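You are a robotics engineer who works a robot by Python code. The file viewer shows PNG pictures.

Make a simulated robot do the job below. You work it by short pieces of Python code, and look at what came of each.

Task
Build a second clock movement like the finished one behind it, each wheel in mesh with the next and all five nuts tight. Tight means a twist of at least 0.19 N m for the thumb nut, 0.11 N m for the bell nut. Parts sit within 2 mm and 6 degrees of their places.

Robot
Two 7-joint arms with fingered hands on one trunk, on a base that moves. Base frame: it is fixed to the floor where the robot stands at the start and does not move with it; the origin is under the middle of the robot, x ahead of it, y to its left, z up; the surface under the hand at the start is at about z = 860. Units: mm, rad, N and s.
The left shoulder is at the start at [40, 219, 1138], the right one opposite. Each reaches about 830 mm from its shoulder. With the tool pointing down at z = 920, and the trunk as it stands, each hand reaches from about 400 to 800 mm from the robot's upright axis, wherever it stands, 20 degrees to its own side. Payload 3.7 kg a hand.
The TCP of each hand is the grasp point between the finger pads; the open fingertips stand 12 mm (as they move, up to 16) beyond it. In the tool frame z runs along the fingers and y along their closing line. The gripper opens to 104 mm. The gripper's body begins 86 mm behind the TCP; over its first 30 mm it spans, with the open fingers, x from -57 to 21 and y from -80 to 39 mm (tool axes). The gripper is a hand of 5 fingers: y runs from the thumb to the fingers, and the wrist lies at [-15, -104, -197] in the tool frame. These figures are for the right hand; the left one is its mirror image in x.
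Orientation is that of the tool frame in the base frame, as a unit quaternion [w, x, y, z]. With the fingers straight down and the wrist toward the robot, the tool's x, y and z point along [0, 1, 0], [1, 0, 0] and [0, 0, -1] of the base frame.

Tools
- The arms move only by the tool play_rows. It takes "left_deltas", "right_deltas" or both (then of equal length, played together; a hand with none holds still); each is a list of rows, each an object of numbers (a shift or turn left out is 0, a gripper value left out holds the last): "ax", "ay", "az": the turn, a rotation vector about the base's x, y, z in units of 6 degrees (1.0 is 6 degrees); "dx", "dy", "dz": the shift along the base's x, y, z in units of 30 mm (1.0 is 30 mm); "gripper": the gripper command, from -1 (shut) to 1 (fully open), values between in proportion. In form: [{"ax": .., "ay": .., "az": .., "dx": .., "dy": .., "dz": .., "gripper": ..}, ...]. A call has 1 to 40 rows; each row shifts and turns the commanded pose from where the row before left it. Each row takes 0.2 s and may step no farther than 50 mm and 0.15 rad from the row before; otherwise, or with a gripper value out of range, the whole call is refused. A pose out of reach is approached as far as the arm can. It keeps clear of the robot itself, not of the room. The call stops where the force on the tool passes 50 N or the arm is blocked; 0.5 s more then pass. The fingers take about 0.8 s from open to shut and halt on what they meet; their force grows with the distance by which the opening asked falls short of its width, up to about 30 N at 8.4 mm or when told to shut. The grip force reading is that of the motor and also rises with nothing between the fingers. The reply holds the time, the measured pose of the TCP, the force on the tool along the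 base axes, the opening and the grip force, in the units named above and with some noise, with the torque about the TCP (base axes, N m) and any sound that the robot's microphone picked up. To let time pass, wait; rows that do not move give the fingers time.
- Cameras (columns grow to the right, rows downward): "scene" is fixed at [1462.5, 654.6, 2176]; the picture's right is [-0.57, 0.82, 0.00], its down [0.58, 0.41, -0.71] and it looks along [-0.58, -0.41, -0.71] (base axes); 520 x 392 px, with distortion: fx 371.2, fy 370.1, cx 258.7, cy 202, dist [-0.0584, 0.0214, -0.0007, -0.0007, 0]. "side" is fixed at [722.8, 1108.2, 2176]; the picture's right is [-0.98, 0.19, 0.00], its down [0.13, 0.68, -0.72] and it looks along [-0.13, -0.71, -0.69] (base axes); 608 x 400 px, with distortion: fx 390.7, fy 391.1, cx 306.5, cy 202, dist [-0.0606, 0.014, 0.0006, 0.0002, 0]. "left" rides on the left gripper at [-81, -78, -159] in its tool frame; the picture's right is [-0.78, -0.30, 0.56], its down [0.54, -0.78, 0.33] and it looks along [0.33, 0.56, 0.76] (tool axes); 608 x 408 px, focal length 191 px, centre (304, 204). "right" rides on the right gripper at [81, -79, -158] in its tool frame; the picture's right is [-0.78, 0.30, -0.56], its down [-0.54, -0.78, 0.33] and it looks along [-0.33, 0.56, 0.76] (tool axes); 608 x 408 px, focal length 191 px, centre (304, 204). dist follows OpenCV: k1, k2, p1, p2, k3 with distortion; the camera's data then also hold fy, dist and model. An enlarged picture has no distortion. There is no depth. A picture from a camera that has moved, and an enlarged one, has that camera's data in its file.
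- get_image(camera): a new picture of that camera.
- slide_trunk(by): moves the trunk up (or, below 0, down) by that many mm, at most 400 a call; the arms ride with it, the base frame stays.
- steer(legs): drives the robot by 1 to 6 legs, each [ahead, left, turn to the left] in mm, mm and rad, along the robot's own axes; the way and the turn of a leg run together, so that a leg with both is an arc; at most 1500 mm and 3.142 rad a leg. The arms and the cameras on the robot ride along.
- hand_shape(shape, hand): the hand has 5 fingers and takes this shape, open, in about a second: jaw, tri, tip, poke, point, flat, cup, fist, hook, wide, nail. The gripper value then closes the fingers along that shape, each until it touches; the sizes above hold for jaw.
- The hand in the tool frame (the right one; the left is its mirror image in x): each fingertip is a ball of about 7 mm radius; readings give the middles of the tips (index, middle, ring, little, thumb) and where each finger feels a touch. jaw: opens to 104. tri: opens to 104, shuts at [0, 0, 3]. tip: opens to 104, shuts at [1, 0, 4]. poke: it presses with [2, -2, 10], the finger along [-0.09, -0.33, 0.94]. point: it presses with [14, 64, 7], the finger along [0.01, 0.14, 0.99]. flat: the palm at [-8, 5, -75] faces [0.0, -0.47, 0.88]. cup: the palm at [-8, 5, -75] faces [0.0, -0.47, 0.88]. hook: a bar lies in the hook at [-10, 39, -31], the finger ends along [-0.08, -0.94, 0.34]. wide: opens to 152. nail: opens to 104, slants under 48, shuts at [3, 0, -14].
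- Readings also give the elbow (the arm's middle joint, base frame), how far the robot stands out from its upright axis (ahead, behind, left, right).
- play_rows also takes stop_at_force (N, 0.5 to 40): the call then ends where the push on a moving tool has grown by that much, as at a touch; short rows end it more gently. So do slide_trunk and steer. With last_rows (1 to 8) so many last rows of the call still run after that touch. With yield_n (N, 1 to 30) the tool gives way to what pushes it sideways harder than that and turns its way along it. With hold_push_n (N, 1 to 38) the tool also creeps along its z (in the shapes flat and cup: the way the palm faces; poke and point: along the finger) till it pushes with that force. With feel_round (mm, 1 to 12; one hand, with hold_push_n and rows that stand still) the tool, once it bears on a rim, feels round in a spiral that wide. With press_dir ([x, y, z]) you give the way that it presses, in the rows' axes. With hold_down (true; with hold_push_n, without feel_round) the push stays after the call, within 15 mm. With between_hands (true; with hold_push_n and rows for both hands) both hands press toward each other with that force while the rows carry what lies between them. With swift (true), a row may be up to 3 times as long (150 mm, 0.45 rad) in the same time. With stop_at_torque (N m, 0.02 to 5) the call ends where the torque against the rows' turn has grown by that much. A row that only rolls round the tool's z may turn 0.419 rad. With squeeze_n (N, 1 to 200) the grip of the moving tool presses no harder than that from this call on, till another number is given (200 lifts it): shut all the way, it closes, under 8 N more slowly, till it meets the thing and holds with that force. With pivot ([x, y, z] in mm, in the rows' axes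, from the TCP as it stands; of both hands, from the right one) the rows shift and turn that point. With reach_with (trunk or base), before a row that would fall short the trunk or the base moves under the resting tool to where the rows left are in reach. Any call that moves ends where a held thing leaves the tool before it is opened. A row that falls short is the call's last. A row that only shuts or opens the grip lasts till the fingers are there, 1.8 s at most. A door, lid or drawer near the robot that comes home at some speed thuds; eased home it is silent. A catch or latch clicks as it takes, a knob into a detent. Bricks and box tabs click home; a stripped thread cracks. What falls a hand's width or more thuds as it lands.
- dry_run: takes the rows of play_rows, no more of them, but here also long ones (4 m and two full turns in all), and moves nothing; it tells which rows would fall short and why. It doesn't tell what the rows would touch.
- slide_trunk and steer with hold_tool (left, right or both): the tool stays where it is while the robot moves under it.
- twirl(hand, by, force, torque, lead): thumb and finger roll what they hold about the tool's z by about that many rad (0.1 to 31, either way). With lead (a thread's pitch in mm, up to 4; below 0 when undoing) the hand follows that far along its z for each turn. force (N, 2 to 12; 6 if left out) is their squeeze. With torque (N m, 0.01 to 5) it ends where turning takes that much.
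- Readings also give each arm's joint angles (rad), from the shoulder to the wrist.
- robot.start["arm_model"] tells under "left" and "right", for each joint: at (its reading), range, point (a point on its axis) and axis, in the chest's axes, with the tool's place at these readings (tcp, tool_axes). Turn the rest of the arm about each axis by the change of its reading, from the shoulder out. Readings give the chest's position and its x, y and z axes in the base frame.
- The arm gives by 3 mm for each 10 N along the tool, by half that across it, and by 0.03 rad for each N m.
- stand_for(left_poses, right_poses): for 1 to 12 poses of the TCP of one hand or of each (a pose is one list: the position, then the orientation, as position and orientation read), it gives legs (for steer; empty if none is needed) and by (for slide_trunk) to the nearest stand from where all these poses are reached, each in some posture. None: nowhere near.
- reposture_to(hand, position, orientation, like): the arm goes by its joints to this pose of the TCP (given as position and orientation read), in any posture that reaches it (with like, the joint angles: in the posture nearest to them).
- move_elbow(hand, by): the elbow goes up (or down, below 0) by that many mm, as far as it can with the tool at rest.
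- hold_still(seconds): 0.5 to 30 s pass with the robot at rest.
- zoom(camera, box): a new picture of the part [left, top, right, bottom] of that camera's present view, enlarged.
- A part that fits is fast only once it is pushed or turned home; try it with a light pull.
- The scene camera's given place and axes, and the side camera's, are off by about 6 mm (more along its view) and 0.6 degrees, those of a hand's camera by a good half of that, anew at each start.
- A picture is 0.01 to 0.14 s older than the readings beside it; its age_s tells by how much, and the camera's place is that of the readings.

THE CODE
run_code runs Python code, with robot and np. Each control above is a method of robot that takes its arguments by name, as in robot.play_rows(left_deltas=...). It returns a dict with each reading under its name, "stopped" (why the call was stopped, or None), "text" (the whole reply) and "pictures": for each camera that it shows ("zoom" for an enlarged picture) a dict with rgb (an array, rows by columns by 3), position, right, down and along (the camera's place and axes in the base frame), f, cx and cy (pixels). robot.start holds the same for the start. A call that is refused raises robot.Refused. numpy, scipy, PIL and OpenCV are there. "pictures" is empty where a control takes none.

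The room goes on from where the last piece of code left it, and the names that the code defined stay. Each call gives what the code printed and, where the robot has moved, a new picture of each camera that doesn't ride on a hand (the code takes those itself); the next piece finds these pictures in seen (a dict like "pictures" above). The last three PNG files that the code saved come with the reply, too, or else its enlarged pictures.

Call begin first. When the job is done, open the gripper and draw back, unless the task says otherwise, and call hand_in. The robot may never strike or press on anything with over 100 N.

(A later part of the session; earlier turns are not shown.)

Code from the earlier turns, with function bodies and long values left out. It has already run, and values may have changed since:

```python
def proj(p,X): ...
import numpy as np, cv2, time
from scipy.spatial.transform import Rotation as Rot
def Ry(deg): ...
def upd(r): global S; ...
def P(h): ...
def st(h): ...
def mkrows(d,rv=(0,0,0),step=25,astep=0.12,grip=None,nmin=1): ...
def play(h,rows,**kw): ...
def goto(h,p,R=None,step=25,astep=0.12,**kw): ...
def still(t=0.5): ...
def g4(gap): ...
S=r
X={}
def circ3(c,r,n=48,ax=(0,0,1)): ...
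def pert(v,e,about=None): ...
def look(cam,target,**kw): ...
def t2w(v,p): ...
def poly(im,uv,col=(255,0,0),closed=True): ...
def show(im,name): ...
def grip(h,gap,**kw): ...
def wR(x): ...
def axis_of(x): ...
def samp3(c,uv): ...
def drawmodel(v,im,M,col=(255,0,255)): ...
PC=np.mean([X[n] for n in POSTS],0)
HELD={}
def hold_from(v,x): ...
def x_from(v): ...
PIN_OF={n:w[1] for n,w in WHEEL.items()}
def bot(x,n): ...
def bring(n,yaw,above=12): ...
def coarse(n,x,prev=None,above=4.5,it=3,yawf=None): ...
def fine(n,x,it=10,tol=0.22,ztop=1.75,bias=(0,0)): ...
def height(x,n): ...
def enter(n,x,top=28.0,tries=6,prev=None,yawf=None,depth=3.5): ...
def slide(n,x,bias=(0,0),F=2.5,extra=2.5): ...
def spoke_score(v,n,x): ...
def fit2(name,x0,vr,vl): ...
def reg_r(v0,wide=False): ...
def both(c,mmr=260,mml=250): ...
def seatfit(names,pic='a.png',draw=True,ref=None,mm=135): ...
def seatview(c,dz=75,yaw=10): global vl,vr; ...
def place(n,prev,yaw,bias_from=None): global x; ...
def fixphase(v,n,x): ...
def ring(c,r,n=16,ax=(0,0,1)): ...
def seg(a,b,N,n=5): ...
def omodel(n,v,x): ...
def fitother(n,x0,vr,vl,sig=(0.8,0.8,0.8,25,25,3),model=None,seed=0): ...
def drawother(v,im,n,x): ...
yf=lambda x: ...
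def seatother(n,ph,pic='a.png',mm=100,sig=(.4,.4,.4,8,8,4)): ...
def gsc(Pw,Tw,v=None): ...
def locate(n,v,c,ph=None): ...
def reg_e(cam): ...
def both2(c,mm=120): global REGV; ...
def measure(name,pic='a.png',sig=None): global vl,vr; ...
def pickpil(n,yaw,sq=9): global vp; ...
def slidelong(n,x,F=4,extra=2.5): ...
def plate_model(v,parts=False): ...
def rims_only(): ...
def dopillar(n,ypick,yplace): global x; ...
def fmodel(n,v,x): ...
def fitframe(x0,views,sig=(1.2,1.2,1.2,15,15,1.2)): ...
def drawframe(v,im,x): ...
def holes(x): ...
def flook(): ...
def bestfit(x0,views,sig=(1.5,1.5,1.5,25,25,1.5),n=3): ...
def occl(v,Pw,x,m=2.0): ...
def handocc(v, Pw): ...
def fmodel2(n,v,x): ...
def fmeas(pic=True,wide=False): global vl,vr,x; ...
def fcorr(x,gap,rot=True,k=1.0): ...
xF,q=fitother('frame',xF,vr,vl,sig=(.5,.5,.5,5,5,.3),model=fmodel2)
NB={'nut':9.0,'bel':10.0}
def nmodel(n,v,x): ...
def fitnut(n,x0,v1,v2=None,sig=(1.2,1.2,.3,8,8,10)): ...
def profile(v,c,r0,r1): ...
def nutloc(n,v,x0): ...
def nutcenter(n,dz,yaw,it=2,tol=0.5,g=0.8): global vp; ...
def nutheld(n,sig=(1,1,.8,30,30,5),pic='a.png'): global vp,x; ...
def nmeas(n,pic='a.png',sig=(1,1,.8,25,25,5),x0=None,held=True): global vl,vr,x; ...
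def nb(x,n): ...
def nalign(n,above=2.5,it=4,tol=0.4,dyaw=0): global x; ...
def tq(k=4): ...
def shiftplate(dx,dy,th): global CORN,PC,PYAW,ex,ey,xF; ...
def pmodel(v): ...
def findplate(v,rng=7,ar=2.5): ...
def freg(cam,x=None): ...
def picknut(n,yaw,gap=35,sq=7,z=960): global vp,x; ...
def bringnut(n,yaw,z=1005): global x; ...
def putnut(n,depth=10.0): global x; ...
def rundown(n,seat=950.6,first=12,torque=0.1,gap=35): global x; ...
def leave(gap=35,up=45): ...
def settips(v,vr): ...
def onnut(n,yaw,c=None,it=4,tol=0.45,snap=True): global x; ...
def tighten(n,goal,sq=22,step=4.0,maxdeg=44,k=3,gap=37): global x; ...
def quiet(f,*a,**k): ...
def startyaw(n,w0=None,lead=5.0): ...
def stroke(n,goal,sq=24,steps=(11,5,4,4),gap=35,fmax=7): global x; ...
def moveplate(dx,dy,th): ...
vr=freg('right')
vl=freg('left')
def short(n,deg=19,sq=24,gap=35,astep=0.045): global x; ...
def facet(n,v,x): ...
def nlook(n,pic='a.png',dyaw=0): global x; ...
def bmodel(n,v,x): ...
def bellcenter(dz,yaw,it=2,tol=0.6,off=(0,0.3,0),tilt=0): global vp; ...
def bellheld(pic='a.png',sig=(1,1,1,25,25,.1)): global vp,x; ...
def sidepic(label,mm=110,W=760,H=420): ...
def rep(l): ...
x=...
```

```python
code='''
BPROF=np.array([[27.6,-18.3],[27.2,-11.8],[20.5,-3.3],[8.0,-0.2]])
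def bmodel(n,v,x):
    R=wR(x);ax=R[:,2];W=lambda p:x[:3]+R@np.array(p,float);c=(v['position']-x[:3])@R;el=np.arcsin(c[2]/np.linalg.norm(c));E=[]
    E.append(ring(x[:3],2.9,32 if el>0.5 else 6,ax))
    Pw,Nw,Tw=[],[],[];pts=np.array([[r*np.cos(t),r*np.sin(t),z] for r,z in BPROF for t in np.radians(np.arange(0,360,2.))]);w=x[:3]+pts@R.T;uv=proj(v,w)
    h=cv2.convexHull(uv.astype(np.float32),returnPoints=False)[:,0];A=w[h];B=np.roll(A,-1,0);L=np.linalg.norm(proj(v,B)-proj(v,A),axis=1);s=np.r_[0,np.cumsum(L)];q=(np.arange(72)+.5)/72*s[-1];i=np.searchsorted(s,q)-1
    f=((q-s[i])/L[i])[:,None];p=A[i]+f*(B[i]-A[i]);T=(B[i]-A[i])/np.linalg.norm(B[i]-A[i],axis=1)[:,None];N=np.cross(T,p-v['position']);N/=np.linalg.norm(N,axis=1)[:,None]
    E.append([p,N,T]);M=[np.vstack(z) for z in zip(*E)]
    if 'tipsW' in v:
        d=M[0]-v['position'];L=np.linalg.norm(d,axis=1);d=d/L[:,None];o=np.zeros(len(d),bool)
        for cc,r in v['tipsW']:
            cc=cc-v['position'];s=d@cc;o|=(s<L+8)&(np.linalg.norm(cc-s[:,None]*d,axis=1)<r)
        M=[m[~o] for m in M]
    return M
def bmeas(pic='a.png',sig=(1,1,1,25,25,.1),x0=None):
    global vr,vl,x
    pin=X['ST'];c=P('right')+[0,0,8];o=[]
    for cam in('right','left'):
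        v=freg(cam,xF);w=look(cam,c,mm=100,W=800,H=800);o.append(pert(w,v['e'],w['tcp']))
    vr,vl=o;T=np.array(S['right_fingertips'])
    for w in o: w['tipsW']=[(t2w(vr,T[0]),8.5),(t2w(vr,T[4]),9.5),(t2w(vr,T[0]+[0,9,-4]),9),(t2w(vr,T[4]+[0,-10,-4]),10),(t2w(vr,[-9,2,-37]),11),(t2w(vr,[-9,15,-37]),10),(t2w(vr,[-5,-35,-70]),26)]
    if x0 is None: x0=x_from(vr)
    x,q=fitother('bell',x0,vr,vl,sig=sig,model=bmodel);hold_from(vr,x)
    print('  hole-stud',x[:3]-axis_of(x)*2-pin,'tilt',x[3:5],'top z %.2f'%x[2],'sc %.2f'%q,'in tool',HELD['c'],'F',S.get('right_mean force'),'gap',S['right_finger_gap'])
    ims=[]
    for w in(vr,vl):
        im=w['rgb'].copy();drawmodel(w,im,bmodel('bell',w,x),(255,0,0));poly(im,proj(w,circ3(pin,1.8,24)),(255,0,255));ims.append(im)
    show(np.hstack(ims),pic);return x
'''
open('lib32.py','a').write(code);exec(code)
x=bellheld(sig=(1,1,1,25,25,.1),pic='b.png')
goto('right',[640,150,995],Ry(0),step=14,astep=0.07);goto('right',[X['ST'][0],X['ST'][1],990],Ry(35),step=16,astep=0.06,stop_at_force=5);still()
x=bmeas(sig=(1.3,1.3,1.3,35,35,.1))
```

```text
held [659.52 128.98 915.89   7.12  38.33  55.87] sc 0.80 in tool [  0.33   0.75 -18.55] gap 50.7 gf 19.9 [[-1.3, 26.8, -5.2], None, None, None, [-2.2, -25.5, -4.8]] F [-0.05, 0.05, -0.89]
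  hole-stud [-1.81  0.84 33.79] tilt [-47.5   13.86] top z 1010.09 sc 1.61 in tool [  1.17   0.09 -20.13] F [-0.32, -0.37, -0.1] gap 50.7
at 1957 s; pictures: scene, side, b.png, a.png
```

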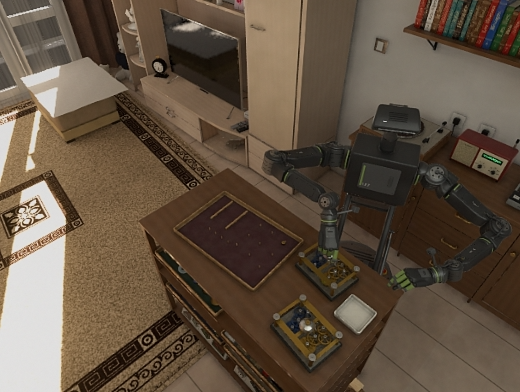

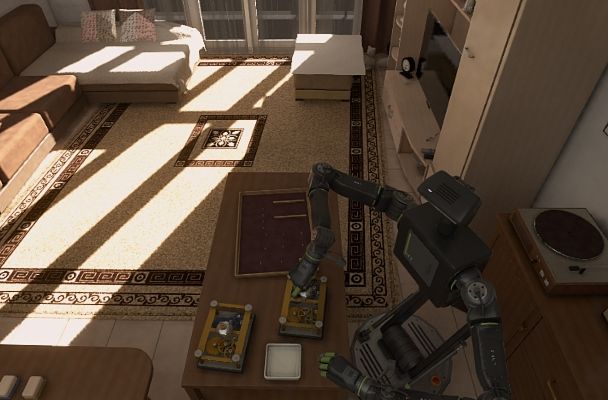

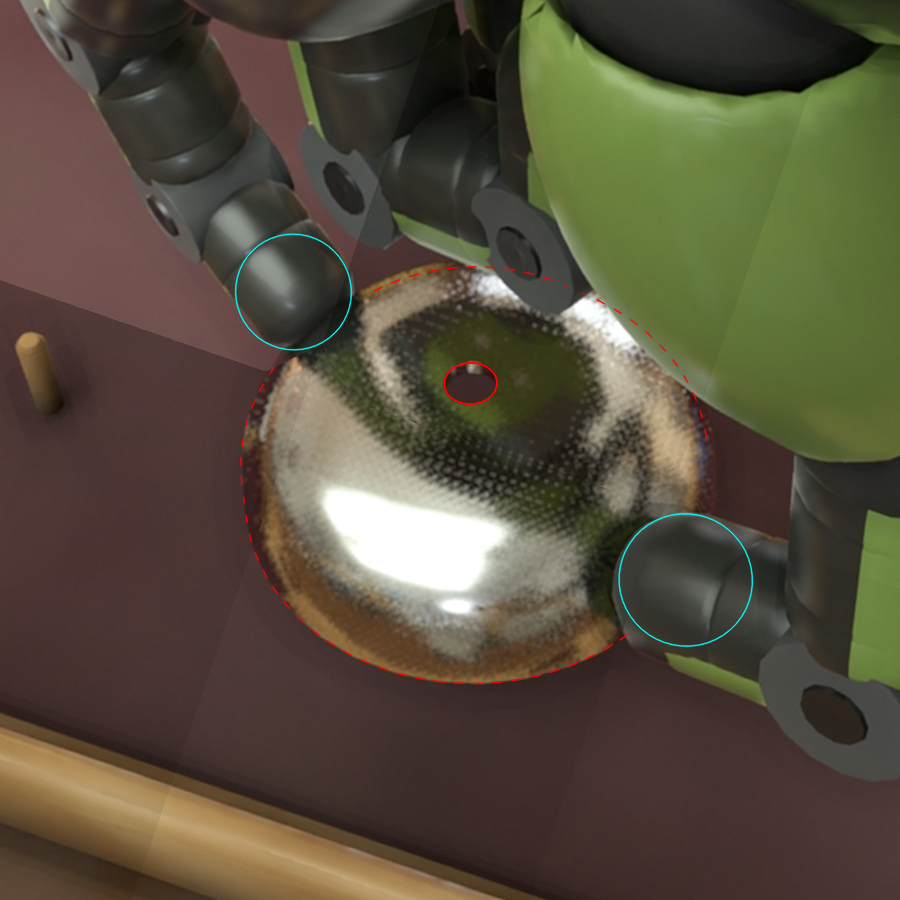

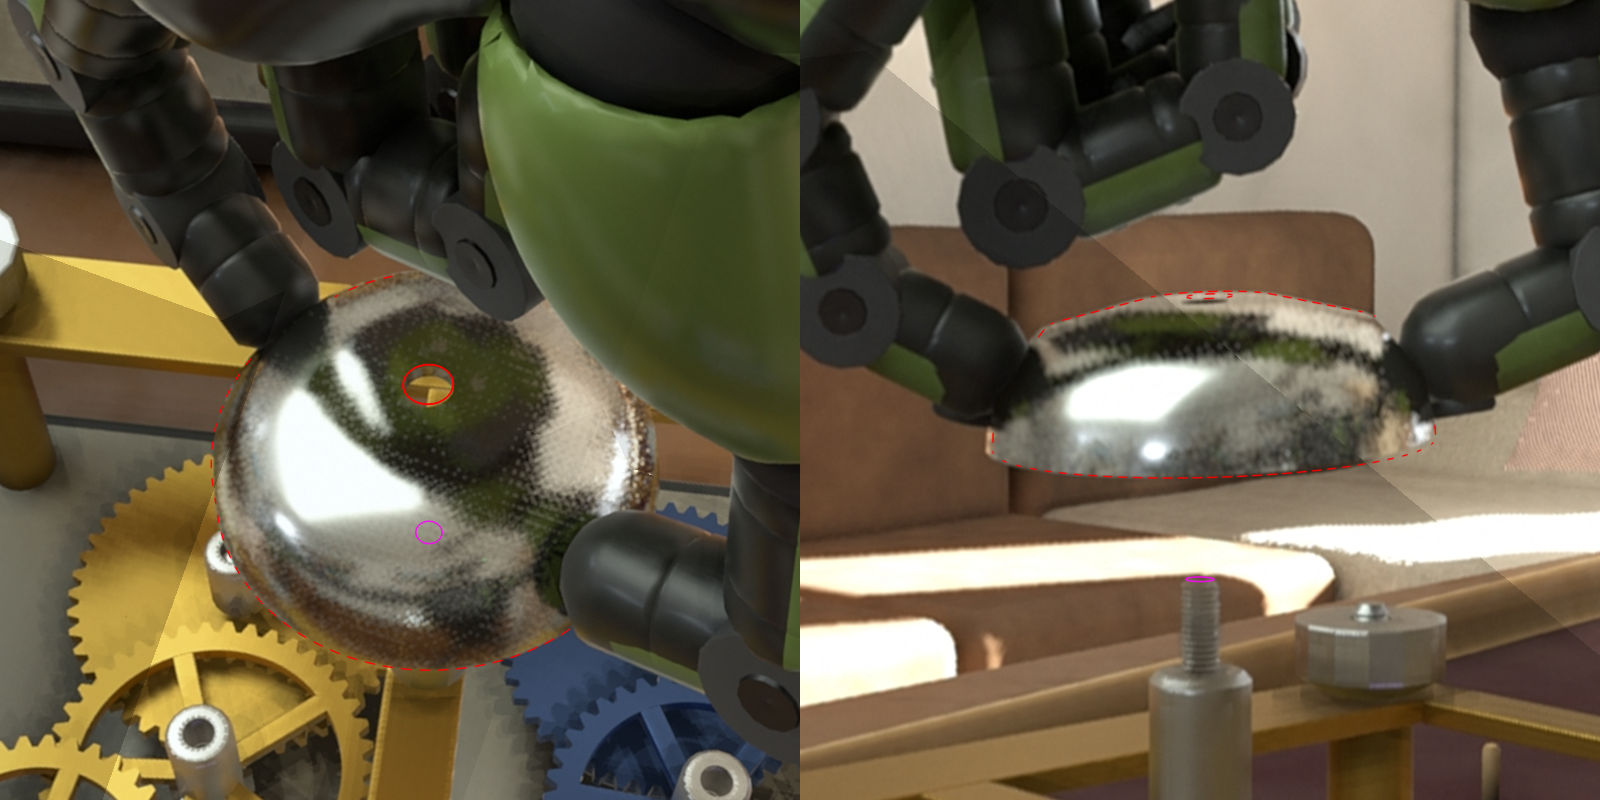

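```python
code='''
def bcorr(above,k=1.0,step=3):
    tl=np.linalg.norm(x[3:5]);rv=np.r_[-x[3:5]/1000*(tl>15),0];M=Rot.from_rotvec(rv).as_matrix();tcp=vr['pt'];h=x[:3]-axis_of(x)*2
    d=X['ST']+[0,0,above]-(tcp+M@(h-tcp));d[:2]*=k;print('  move',d,rv*1000)
    play('right',mkrows(d,rv,step,0.03,nmin=2),stop_at_force=2);still()
'''
open('lib32.py','a').write(code);exec(code)
X['ST']+=[-0.1,-0.1,0.3]
bcorr(3.5);x=bmeas()
b=x[:3]-axis_of(x)*2-X['ST']
if np.linalg.norm(b[:2])>0.5: bcorr(2.5,0.8,1);x=bmeas()
```

```text
move [  1.97  -0.08 -30.01] [ 47.5  -13.86   0.  ]
  hole-stud [ 0.04 -0.19  3.47] tilt [ 6.96 -6.95] top z 980.07 sc 1.68 in tool [  1.2   -0.03 -20.2 ] F [0.08, 0.19, -0.49] gap 50.7
at 1960 s; pictures: scene, side, a.png
```

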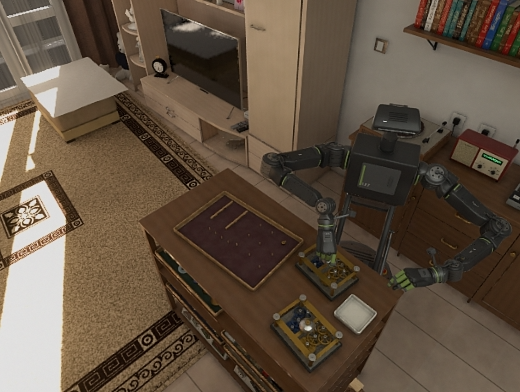

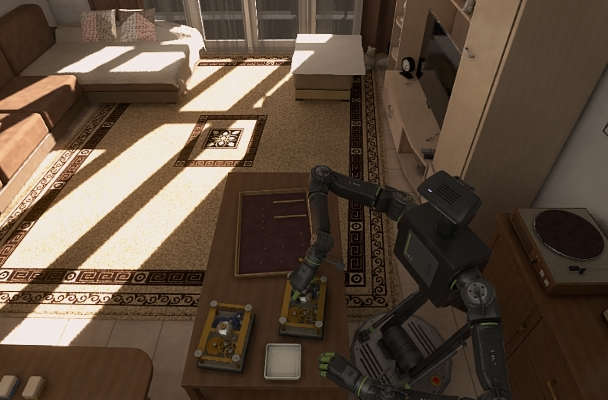

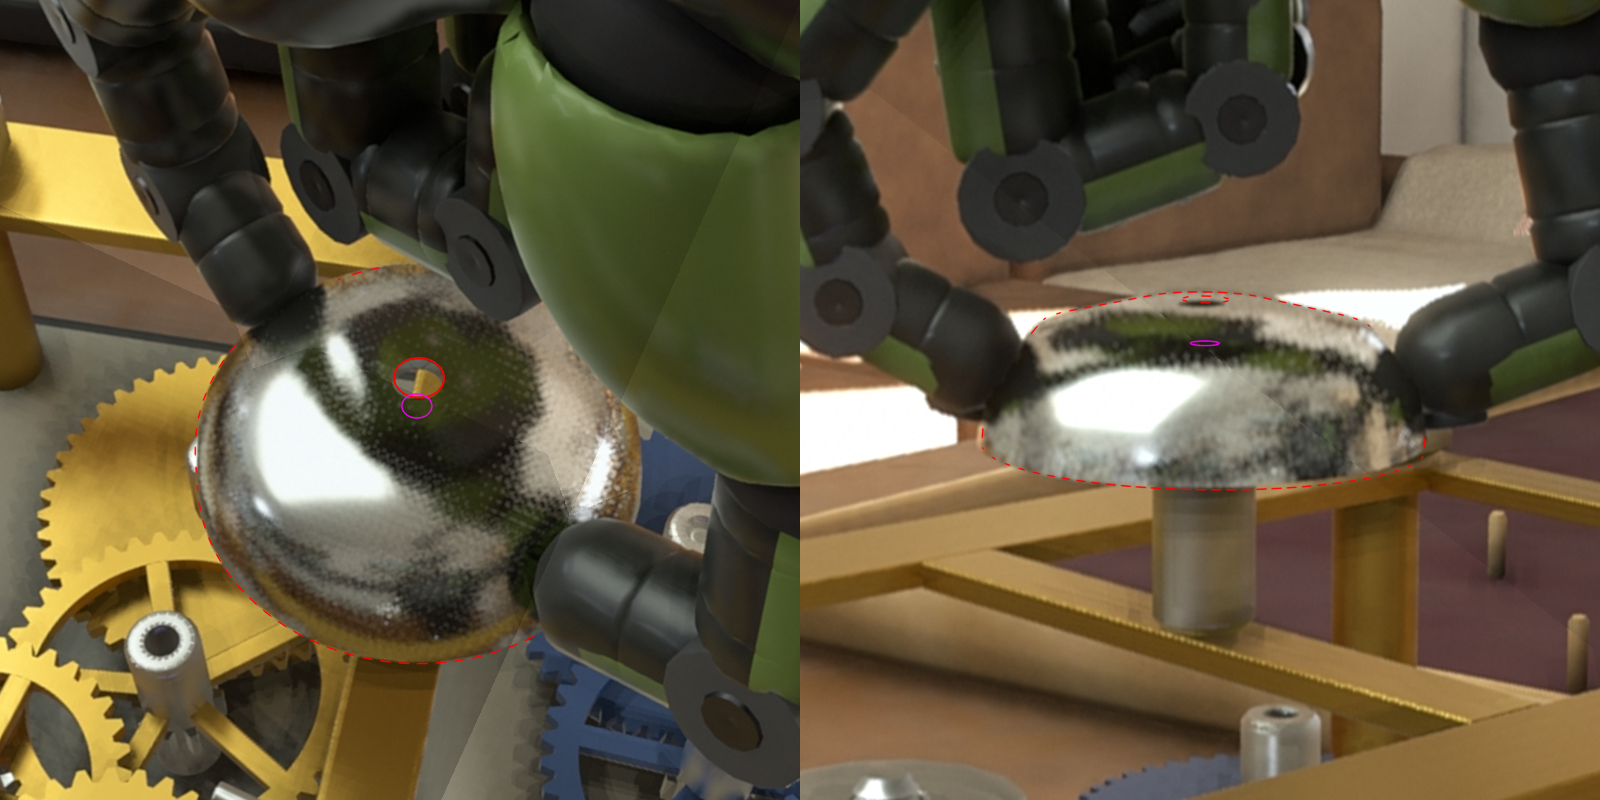

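```python
play('right',mkrows([0.1,0.0,-8],step=0.4),stop_at_force=1.3);still();x=bmeas(sig=(1,1,1.5,25,25,.1))
```

```text
hole-stud [-0.53  0.68 -6.38] tilt [ 8.25 -5.37] top z 970.22 sc 1.65 in tool [  1.49  -0.51 -19.02] F [-0.22, -0.13, -0.85] gap 50.3
at 1965 s; pictures: scene, side, a.png
```

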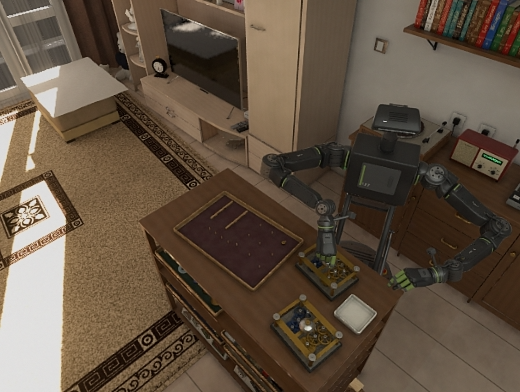

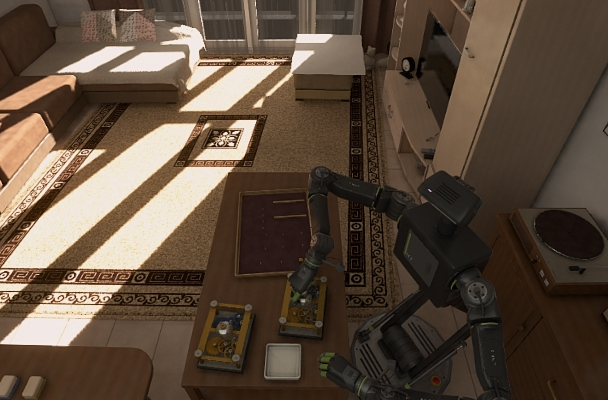

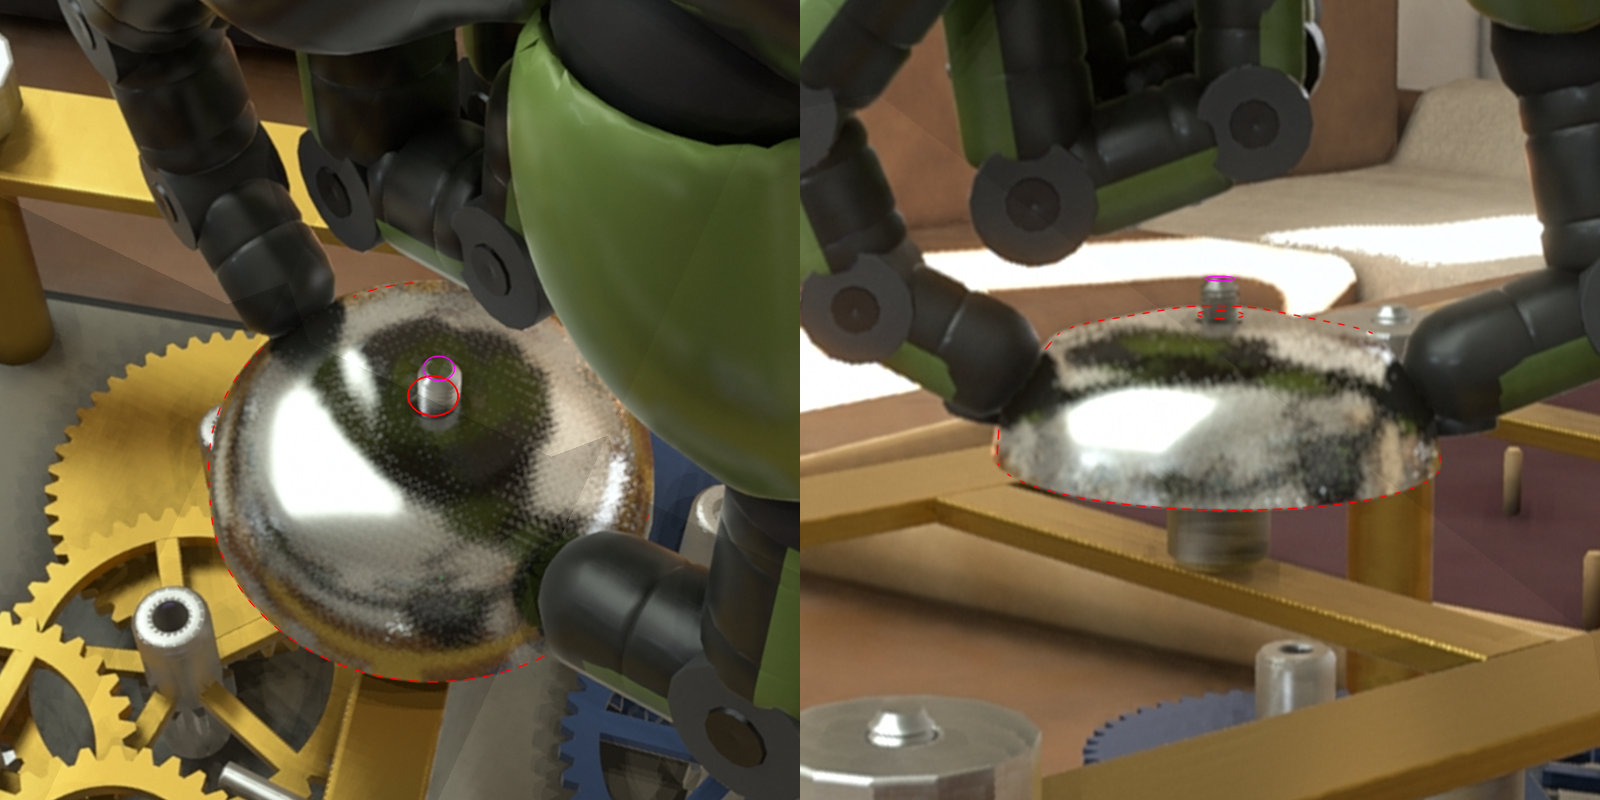

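```python
play('right',mkrows([0.2,-0.2,-9],step=0.4),stop_at_force=1.5);still();x=bmeas(sig=(1,1,1.5,25,25,.1),pic='b.png');xb=x.copy()
if x[2]<967.5:
    play('right',[{'gripper':g4(56)}]+mkrows([0,0,5],step=1.3),stop_at_force=4);still();st('right');print(S.get('right_touch'))
    play('right',mkrows([0,0,25],step=3),stop_at_force=4);still()
    x=bmeas(x0=xb,sig=(.7,.7,1,25,25,.1))
```

```text
STOPPED: stopped in row 13 (right hand): the force on the tool changed by as much as was asked; the commanded pose now lies on the row's line, as far along as the tool got
  >> stopped in row 13 (right hand): the force on the tool changed by as much as was asked; the commanded pose now lies on the row's line, as far along as the tool got
  hole-stud [  0.     0.29 -11.02] tilt [ 29.37 -17.48] top z 965.58 sc 1.58 in tool [  1.34  -0.9  -18.11] F [0.21, -0.14, 0.13] gap 50.1
right p [591.7 352.5 952.3] yaw 35.2 zaxis [0.009, 0.052, -0.999] F [-0.18, 0.19, -0.22] T [-0.03, 0.0, -0.03] gap 55.9 gf 0.0 t 1971.3
None
  hole-stud [ -0.14   0.01 -11.19] tilt [10.66 12.71] top z 965.41 sc 1.55 in tool [-0.51 -1.81 11.62] F [-0.54, -0.32, 0.02] gap 55.9
at 1974 s; pictures: scene, side, b.png, a.png
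```

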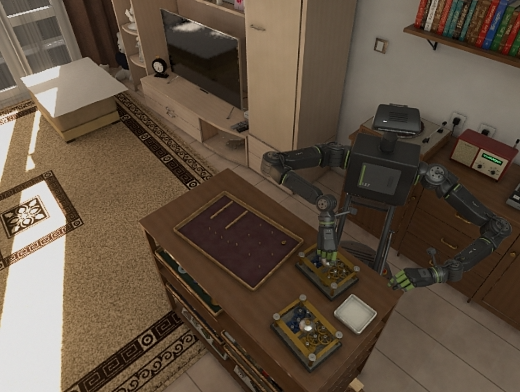

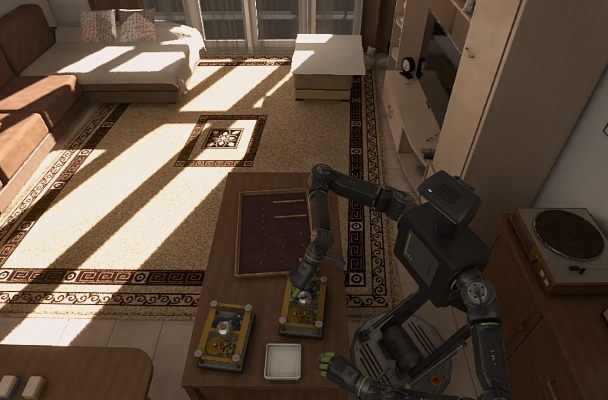

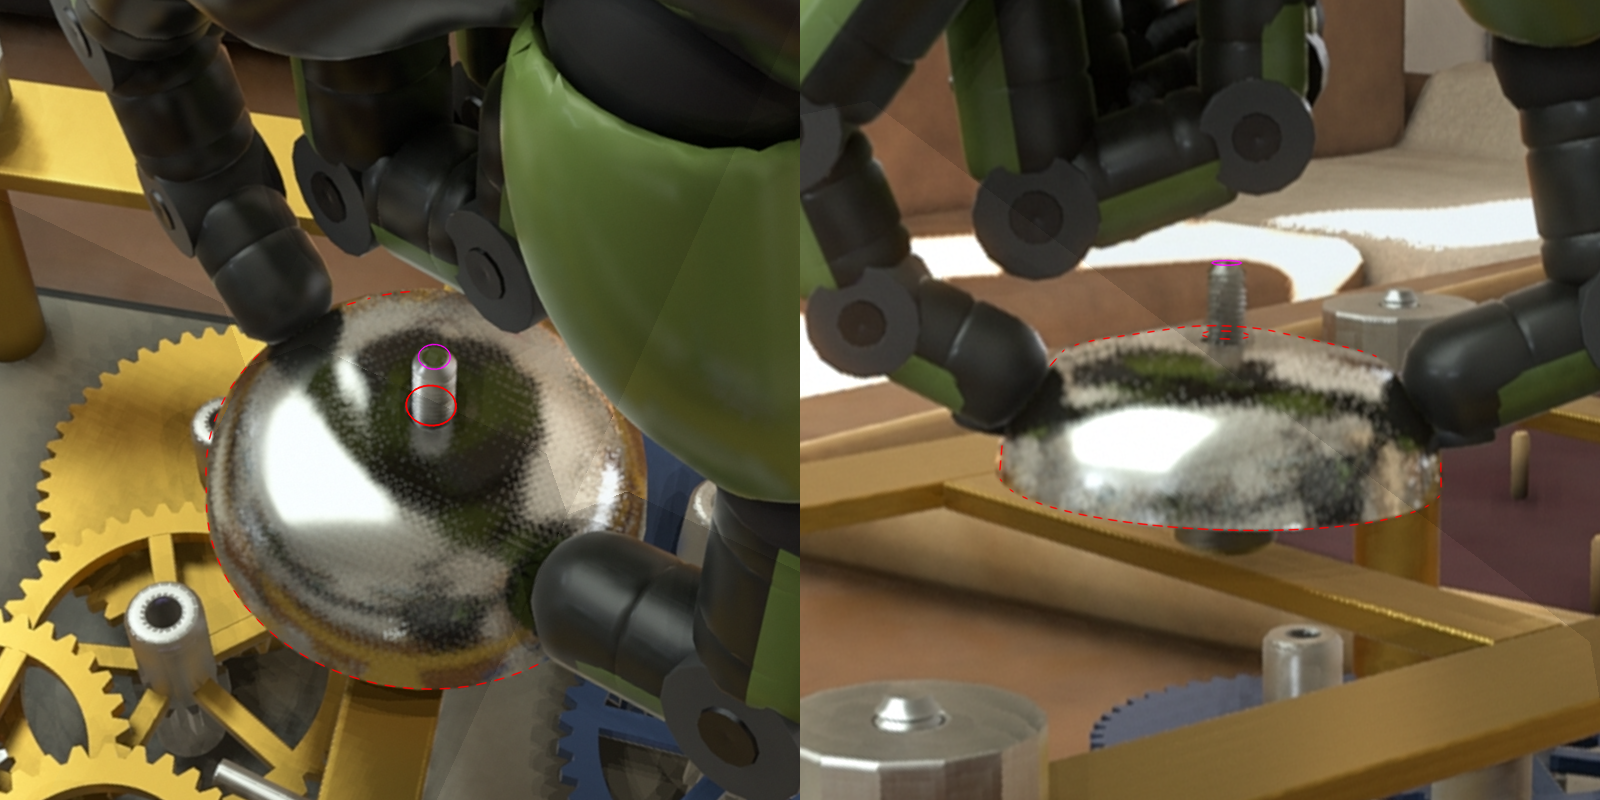

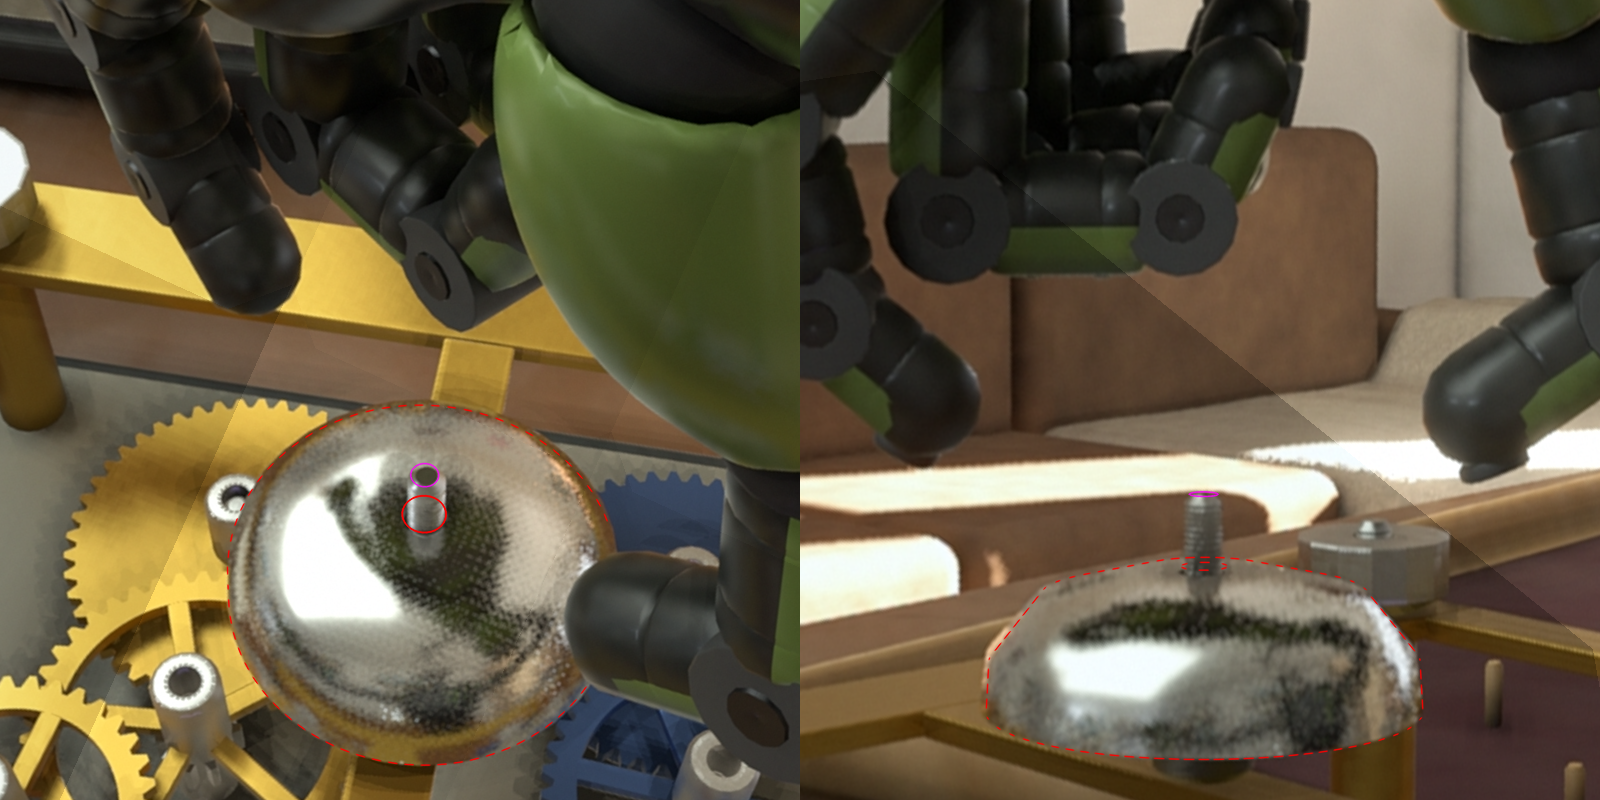

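```python
xB=x.copy();n='bellnut';NB['bel']=9.0
goto('right',[PC[0],PC[1],1030],step=10);goto('right',[580,170,1000],Ry(-40),step=20,astep=0.08)
upd(robot.hand_shape(shape='tip',hand='right'));grip('right',26)
X[n][:2]=[563.8,123.1]
x=picknut(n,-94,gap=26,z=960)
```

```text
center [564.27 123.02 877.38  -0.38  30.81  10.  ] sc 0.93 d [ 1.    0.69 -1.39] rv [-1.91  5.55 -4.84]
  center [564.11 122.97 877.38  -0.72  29.84   9.35] sc 0.92 d [ 0.75  0.65 -0.86] rv [-0.38  3.7  -3.27]
  center [564.11 122.97 877.38  -0.57  33.37   9.31] sc 0.93 d [  0.75   0.65 -11.86] rv [-0.38  3.7  -3.27]
  center [564.04 121.39 877.38  -0.88  30.98  10.67] sc 0.93 d [-0.88  0.35 -1.4 ] rv [-0.04  4.67 -5.94]
  center [563.67 123.34 877.38  -0.8   32.45  10.35] sc 0.93 d [-0.07 -0.71 -0.01] rv [-0.4   3.14 -4.18]
  center [563.67 123.34 877.38  -0.8   33.03  10.26] sc 0.93 d [-0.07 -0.71 -3.91] rv [-0.4   3.14 -4.18]
  center [563.43 122.78 877.38  -1.24  26.08  10.5 ] sc 0.92 d [-0.27  0.14  0.19] rv [ 0.24  4.83 -5.41]
  before closing [-0.28 -0.72  0.91] None [0.23, -0.11, 0.3]
  held [563.87 122.72 900.14 -11.72   9.49   9.17] sc 0.87 in tool [-0.68 -0.91  0.53] gap 13.6 gf 7.3 [[-0.1, 7.9, 3.0], None, None, None, [-0.4, -7.8, 3.2]]
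at 1998 s; pictures: scene, side, b.png
```

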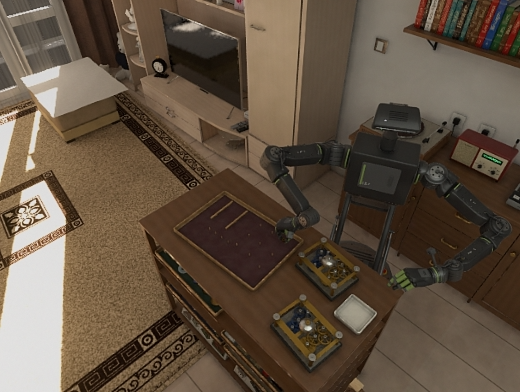

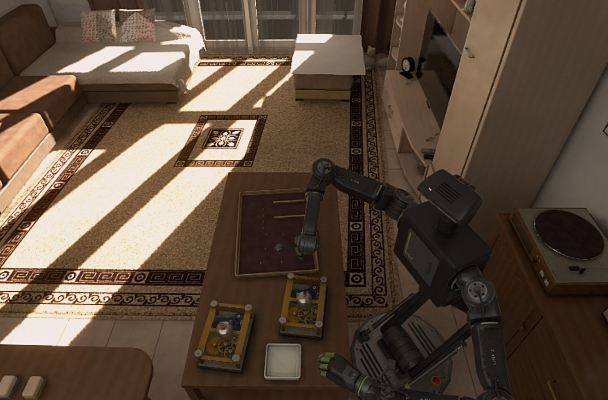

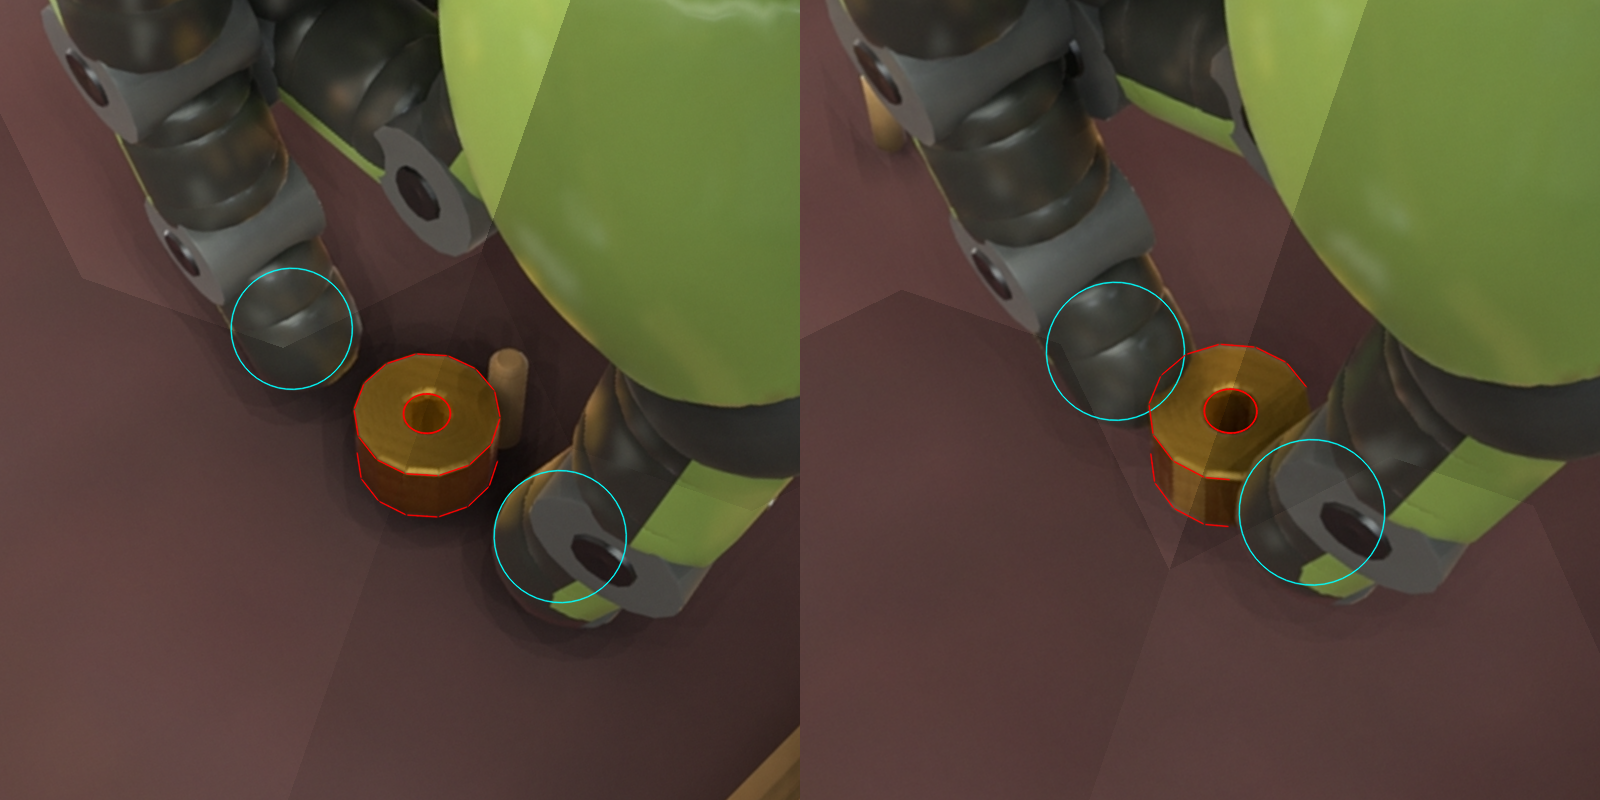

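```python
code='''
_pmodel=pmodel
def pmodel(v):
    M=_pmodel(v);d=M[0]-v['position'];L=np.linalg.norm(d,axis=1);d=d/L[:,None];c=np.r_[X['ST'][:2],953]-v['position'];s=d@c
    k=~((np.linalg.norm(c-s[:,None]*d,axis=1)<28)&(s<L+10));return [a[k] for a in M]
'''
open('lib33.py','w').write(code);exec(code)
if bringnut(n,35,z=1020):
    x=nalign(n,2.5,tol=0.35);b=nb(x,n)
    play('right',mkrows(np.r_[-b[:2]*.7,-1],step=0.5)+mkrows([0,0,-b[2]-2.5],step=0.35),stop_at_force=1.3);still();x=nmeas(n);st('right')
```

```text
bottom-pin [-1.01 -0.75  8.05] tilt [-12.69  18.5 ] yaw 138.6 top z 994.65 sc 1.66 in tool [-1.17 -0.52  0.67] F [-0.01, -0.12, -0.31] gap 13.6
  bottom-pin [1.14 0.65 3.36] tilt [-3.99  5.69] yaw 138.9 top z 989.96 sc 1.63 in tool [-1.22 -0.44  0.7 ] F [0.1, 0.08, -0.06] gap 13.6
  bottom-pin [-1.17 -0.3   2.05] tilt [-3.43  7.35] yaw 141.3 top z 988.65 sc 1.69 in tool [-1.09 -0.59  0.49] F [-0.23, 0.32, -0.5] gap 13.6
  bottom-pin [ 0.65 -0.5   2.04] tilt [ 1.27 -5.74] yaw 141.1 top z 988.64 sc 1.69 in tool [-1.13 -0.64  0.72] F [-0.14, 0.12, 0.08] gap 13.9
  bottom-pin [-0.41 -0.05  3.02] tilt [0.02 9.15] yaw 140.6 top z 989.62 sc 1.64 in tool [-0.75 -0.55  0.57] F [-0.12, 0.0, -0.16] gap 14.1
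STOPPED: stopped in row 14 (right hand): the force on the tool changed by as much as was asked; the commanded pose now lies on the row's line, as far along as the tool got
  >> stopped in row 14 (right hand): the force on the tool changed by as much as was asked; the commanded pose now lies on the row's line, as far along as the tool got
  bottom-pin [-2.27 -0.26  1.09] tilt [ -8.08 -15.74] yaw 140.7 top z 987.69 sc 1.06 in tool [ 0.6  -3.05 -0.61] F [-0.29, 0.15, 1.77] gap 5.9
right p [591.6 354.9 986.5] yaw 35.6 zaxis [0.018, 0.009, -1.0] F [-0.29, 0.15, 1.77] T [0.0, -0.02, 0.0] gap 5.9 gf 3.6 t 2018.3
at 2018 s; pictures: scene, side, a.png
```

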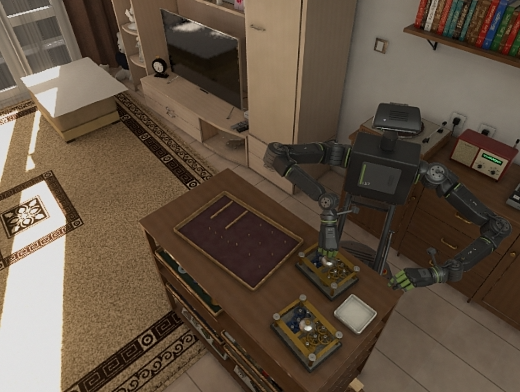

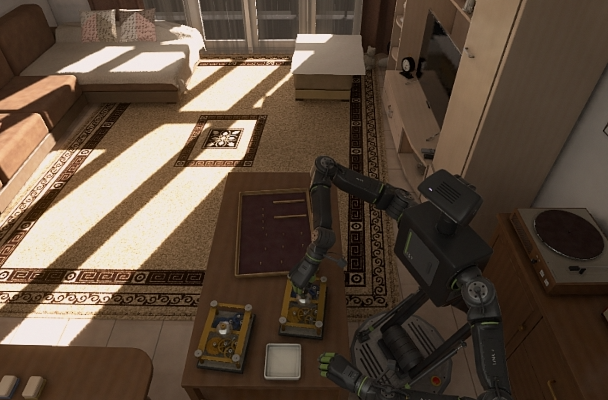

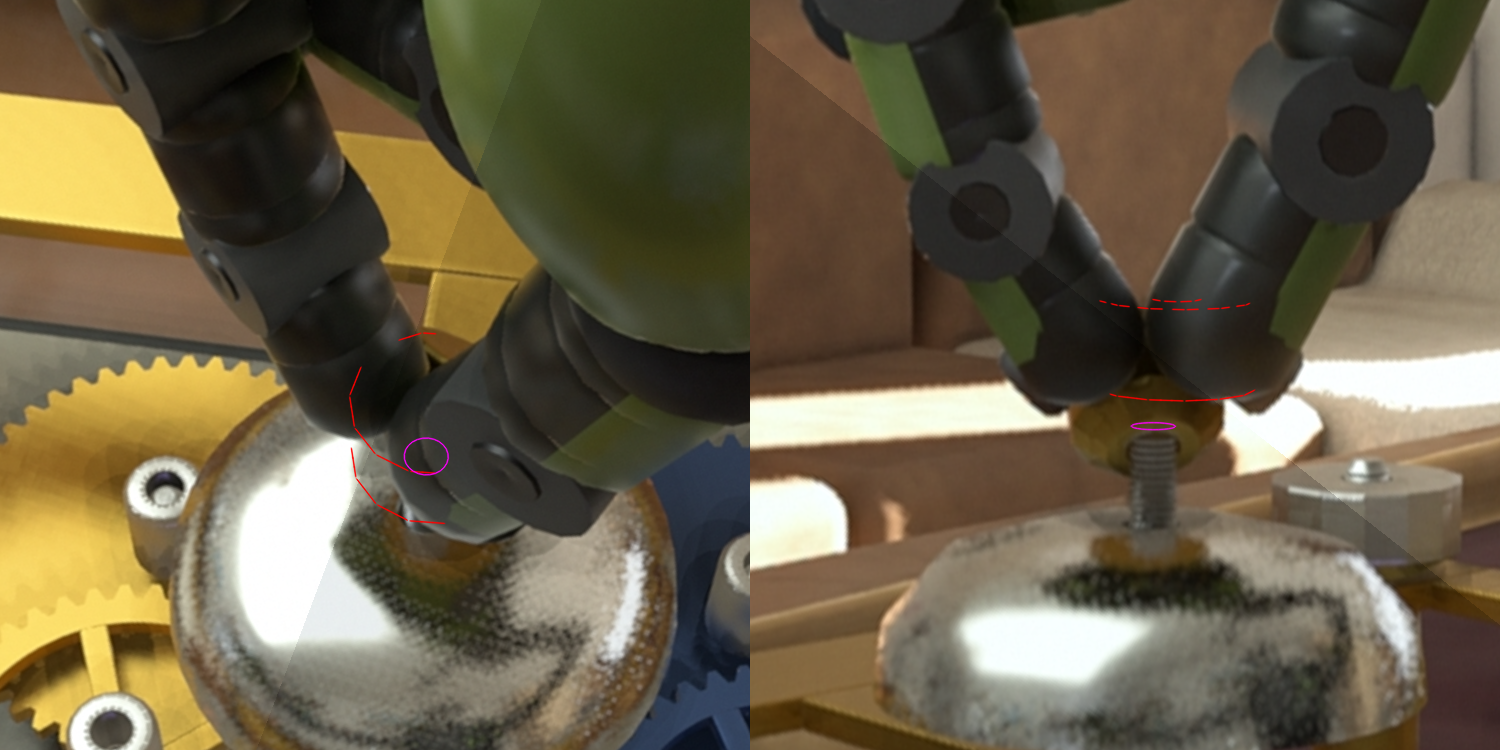

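```python
c=X['ST']+[0,0,4]
a=look('left',c,mm=44,W=800,H=800);b=look('right',c,mm=50,W=800,H=800);show(np.hstack([b['rgb'],a['rgb']]),'a.png')
s1=look('scene',c,mm=120,W=700,H=700);s2=look('side',c,mm=120,W=700,H=700);show(np.hstack([s1['rgb'],s2['rgb']]),'b.png')
print(S['right_fingertips'],S.get('right_touch'),vl['position'],vr['pt'],vr['Rt'])
```

```text
[[1.3, 6.8, 3.3], [-8.0, -4.0, -55.2], [-25.1, -5.7, -62.3], [-35.3, -5.7, -68.2], [0.2, -7.0, 1.4]] [[-1.7, 3.8, 5.6], None, None, None, [-2.0, -3.6, 5.1]] [ 396.21  670.8  1034.63] [589.46 355.14 987.14] [[-0.58  0.81  0.02]
 [ 0.81  0.58  0.01]
 [-0.    0.02 -1.  ]]
at 2018 s; pictures: a.png, b.png
```

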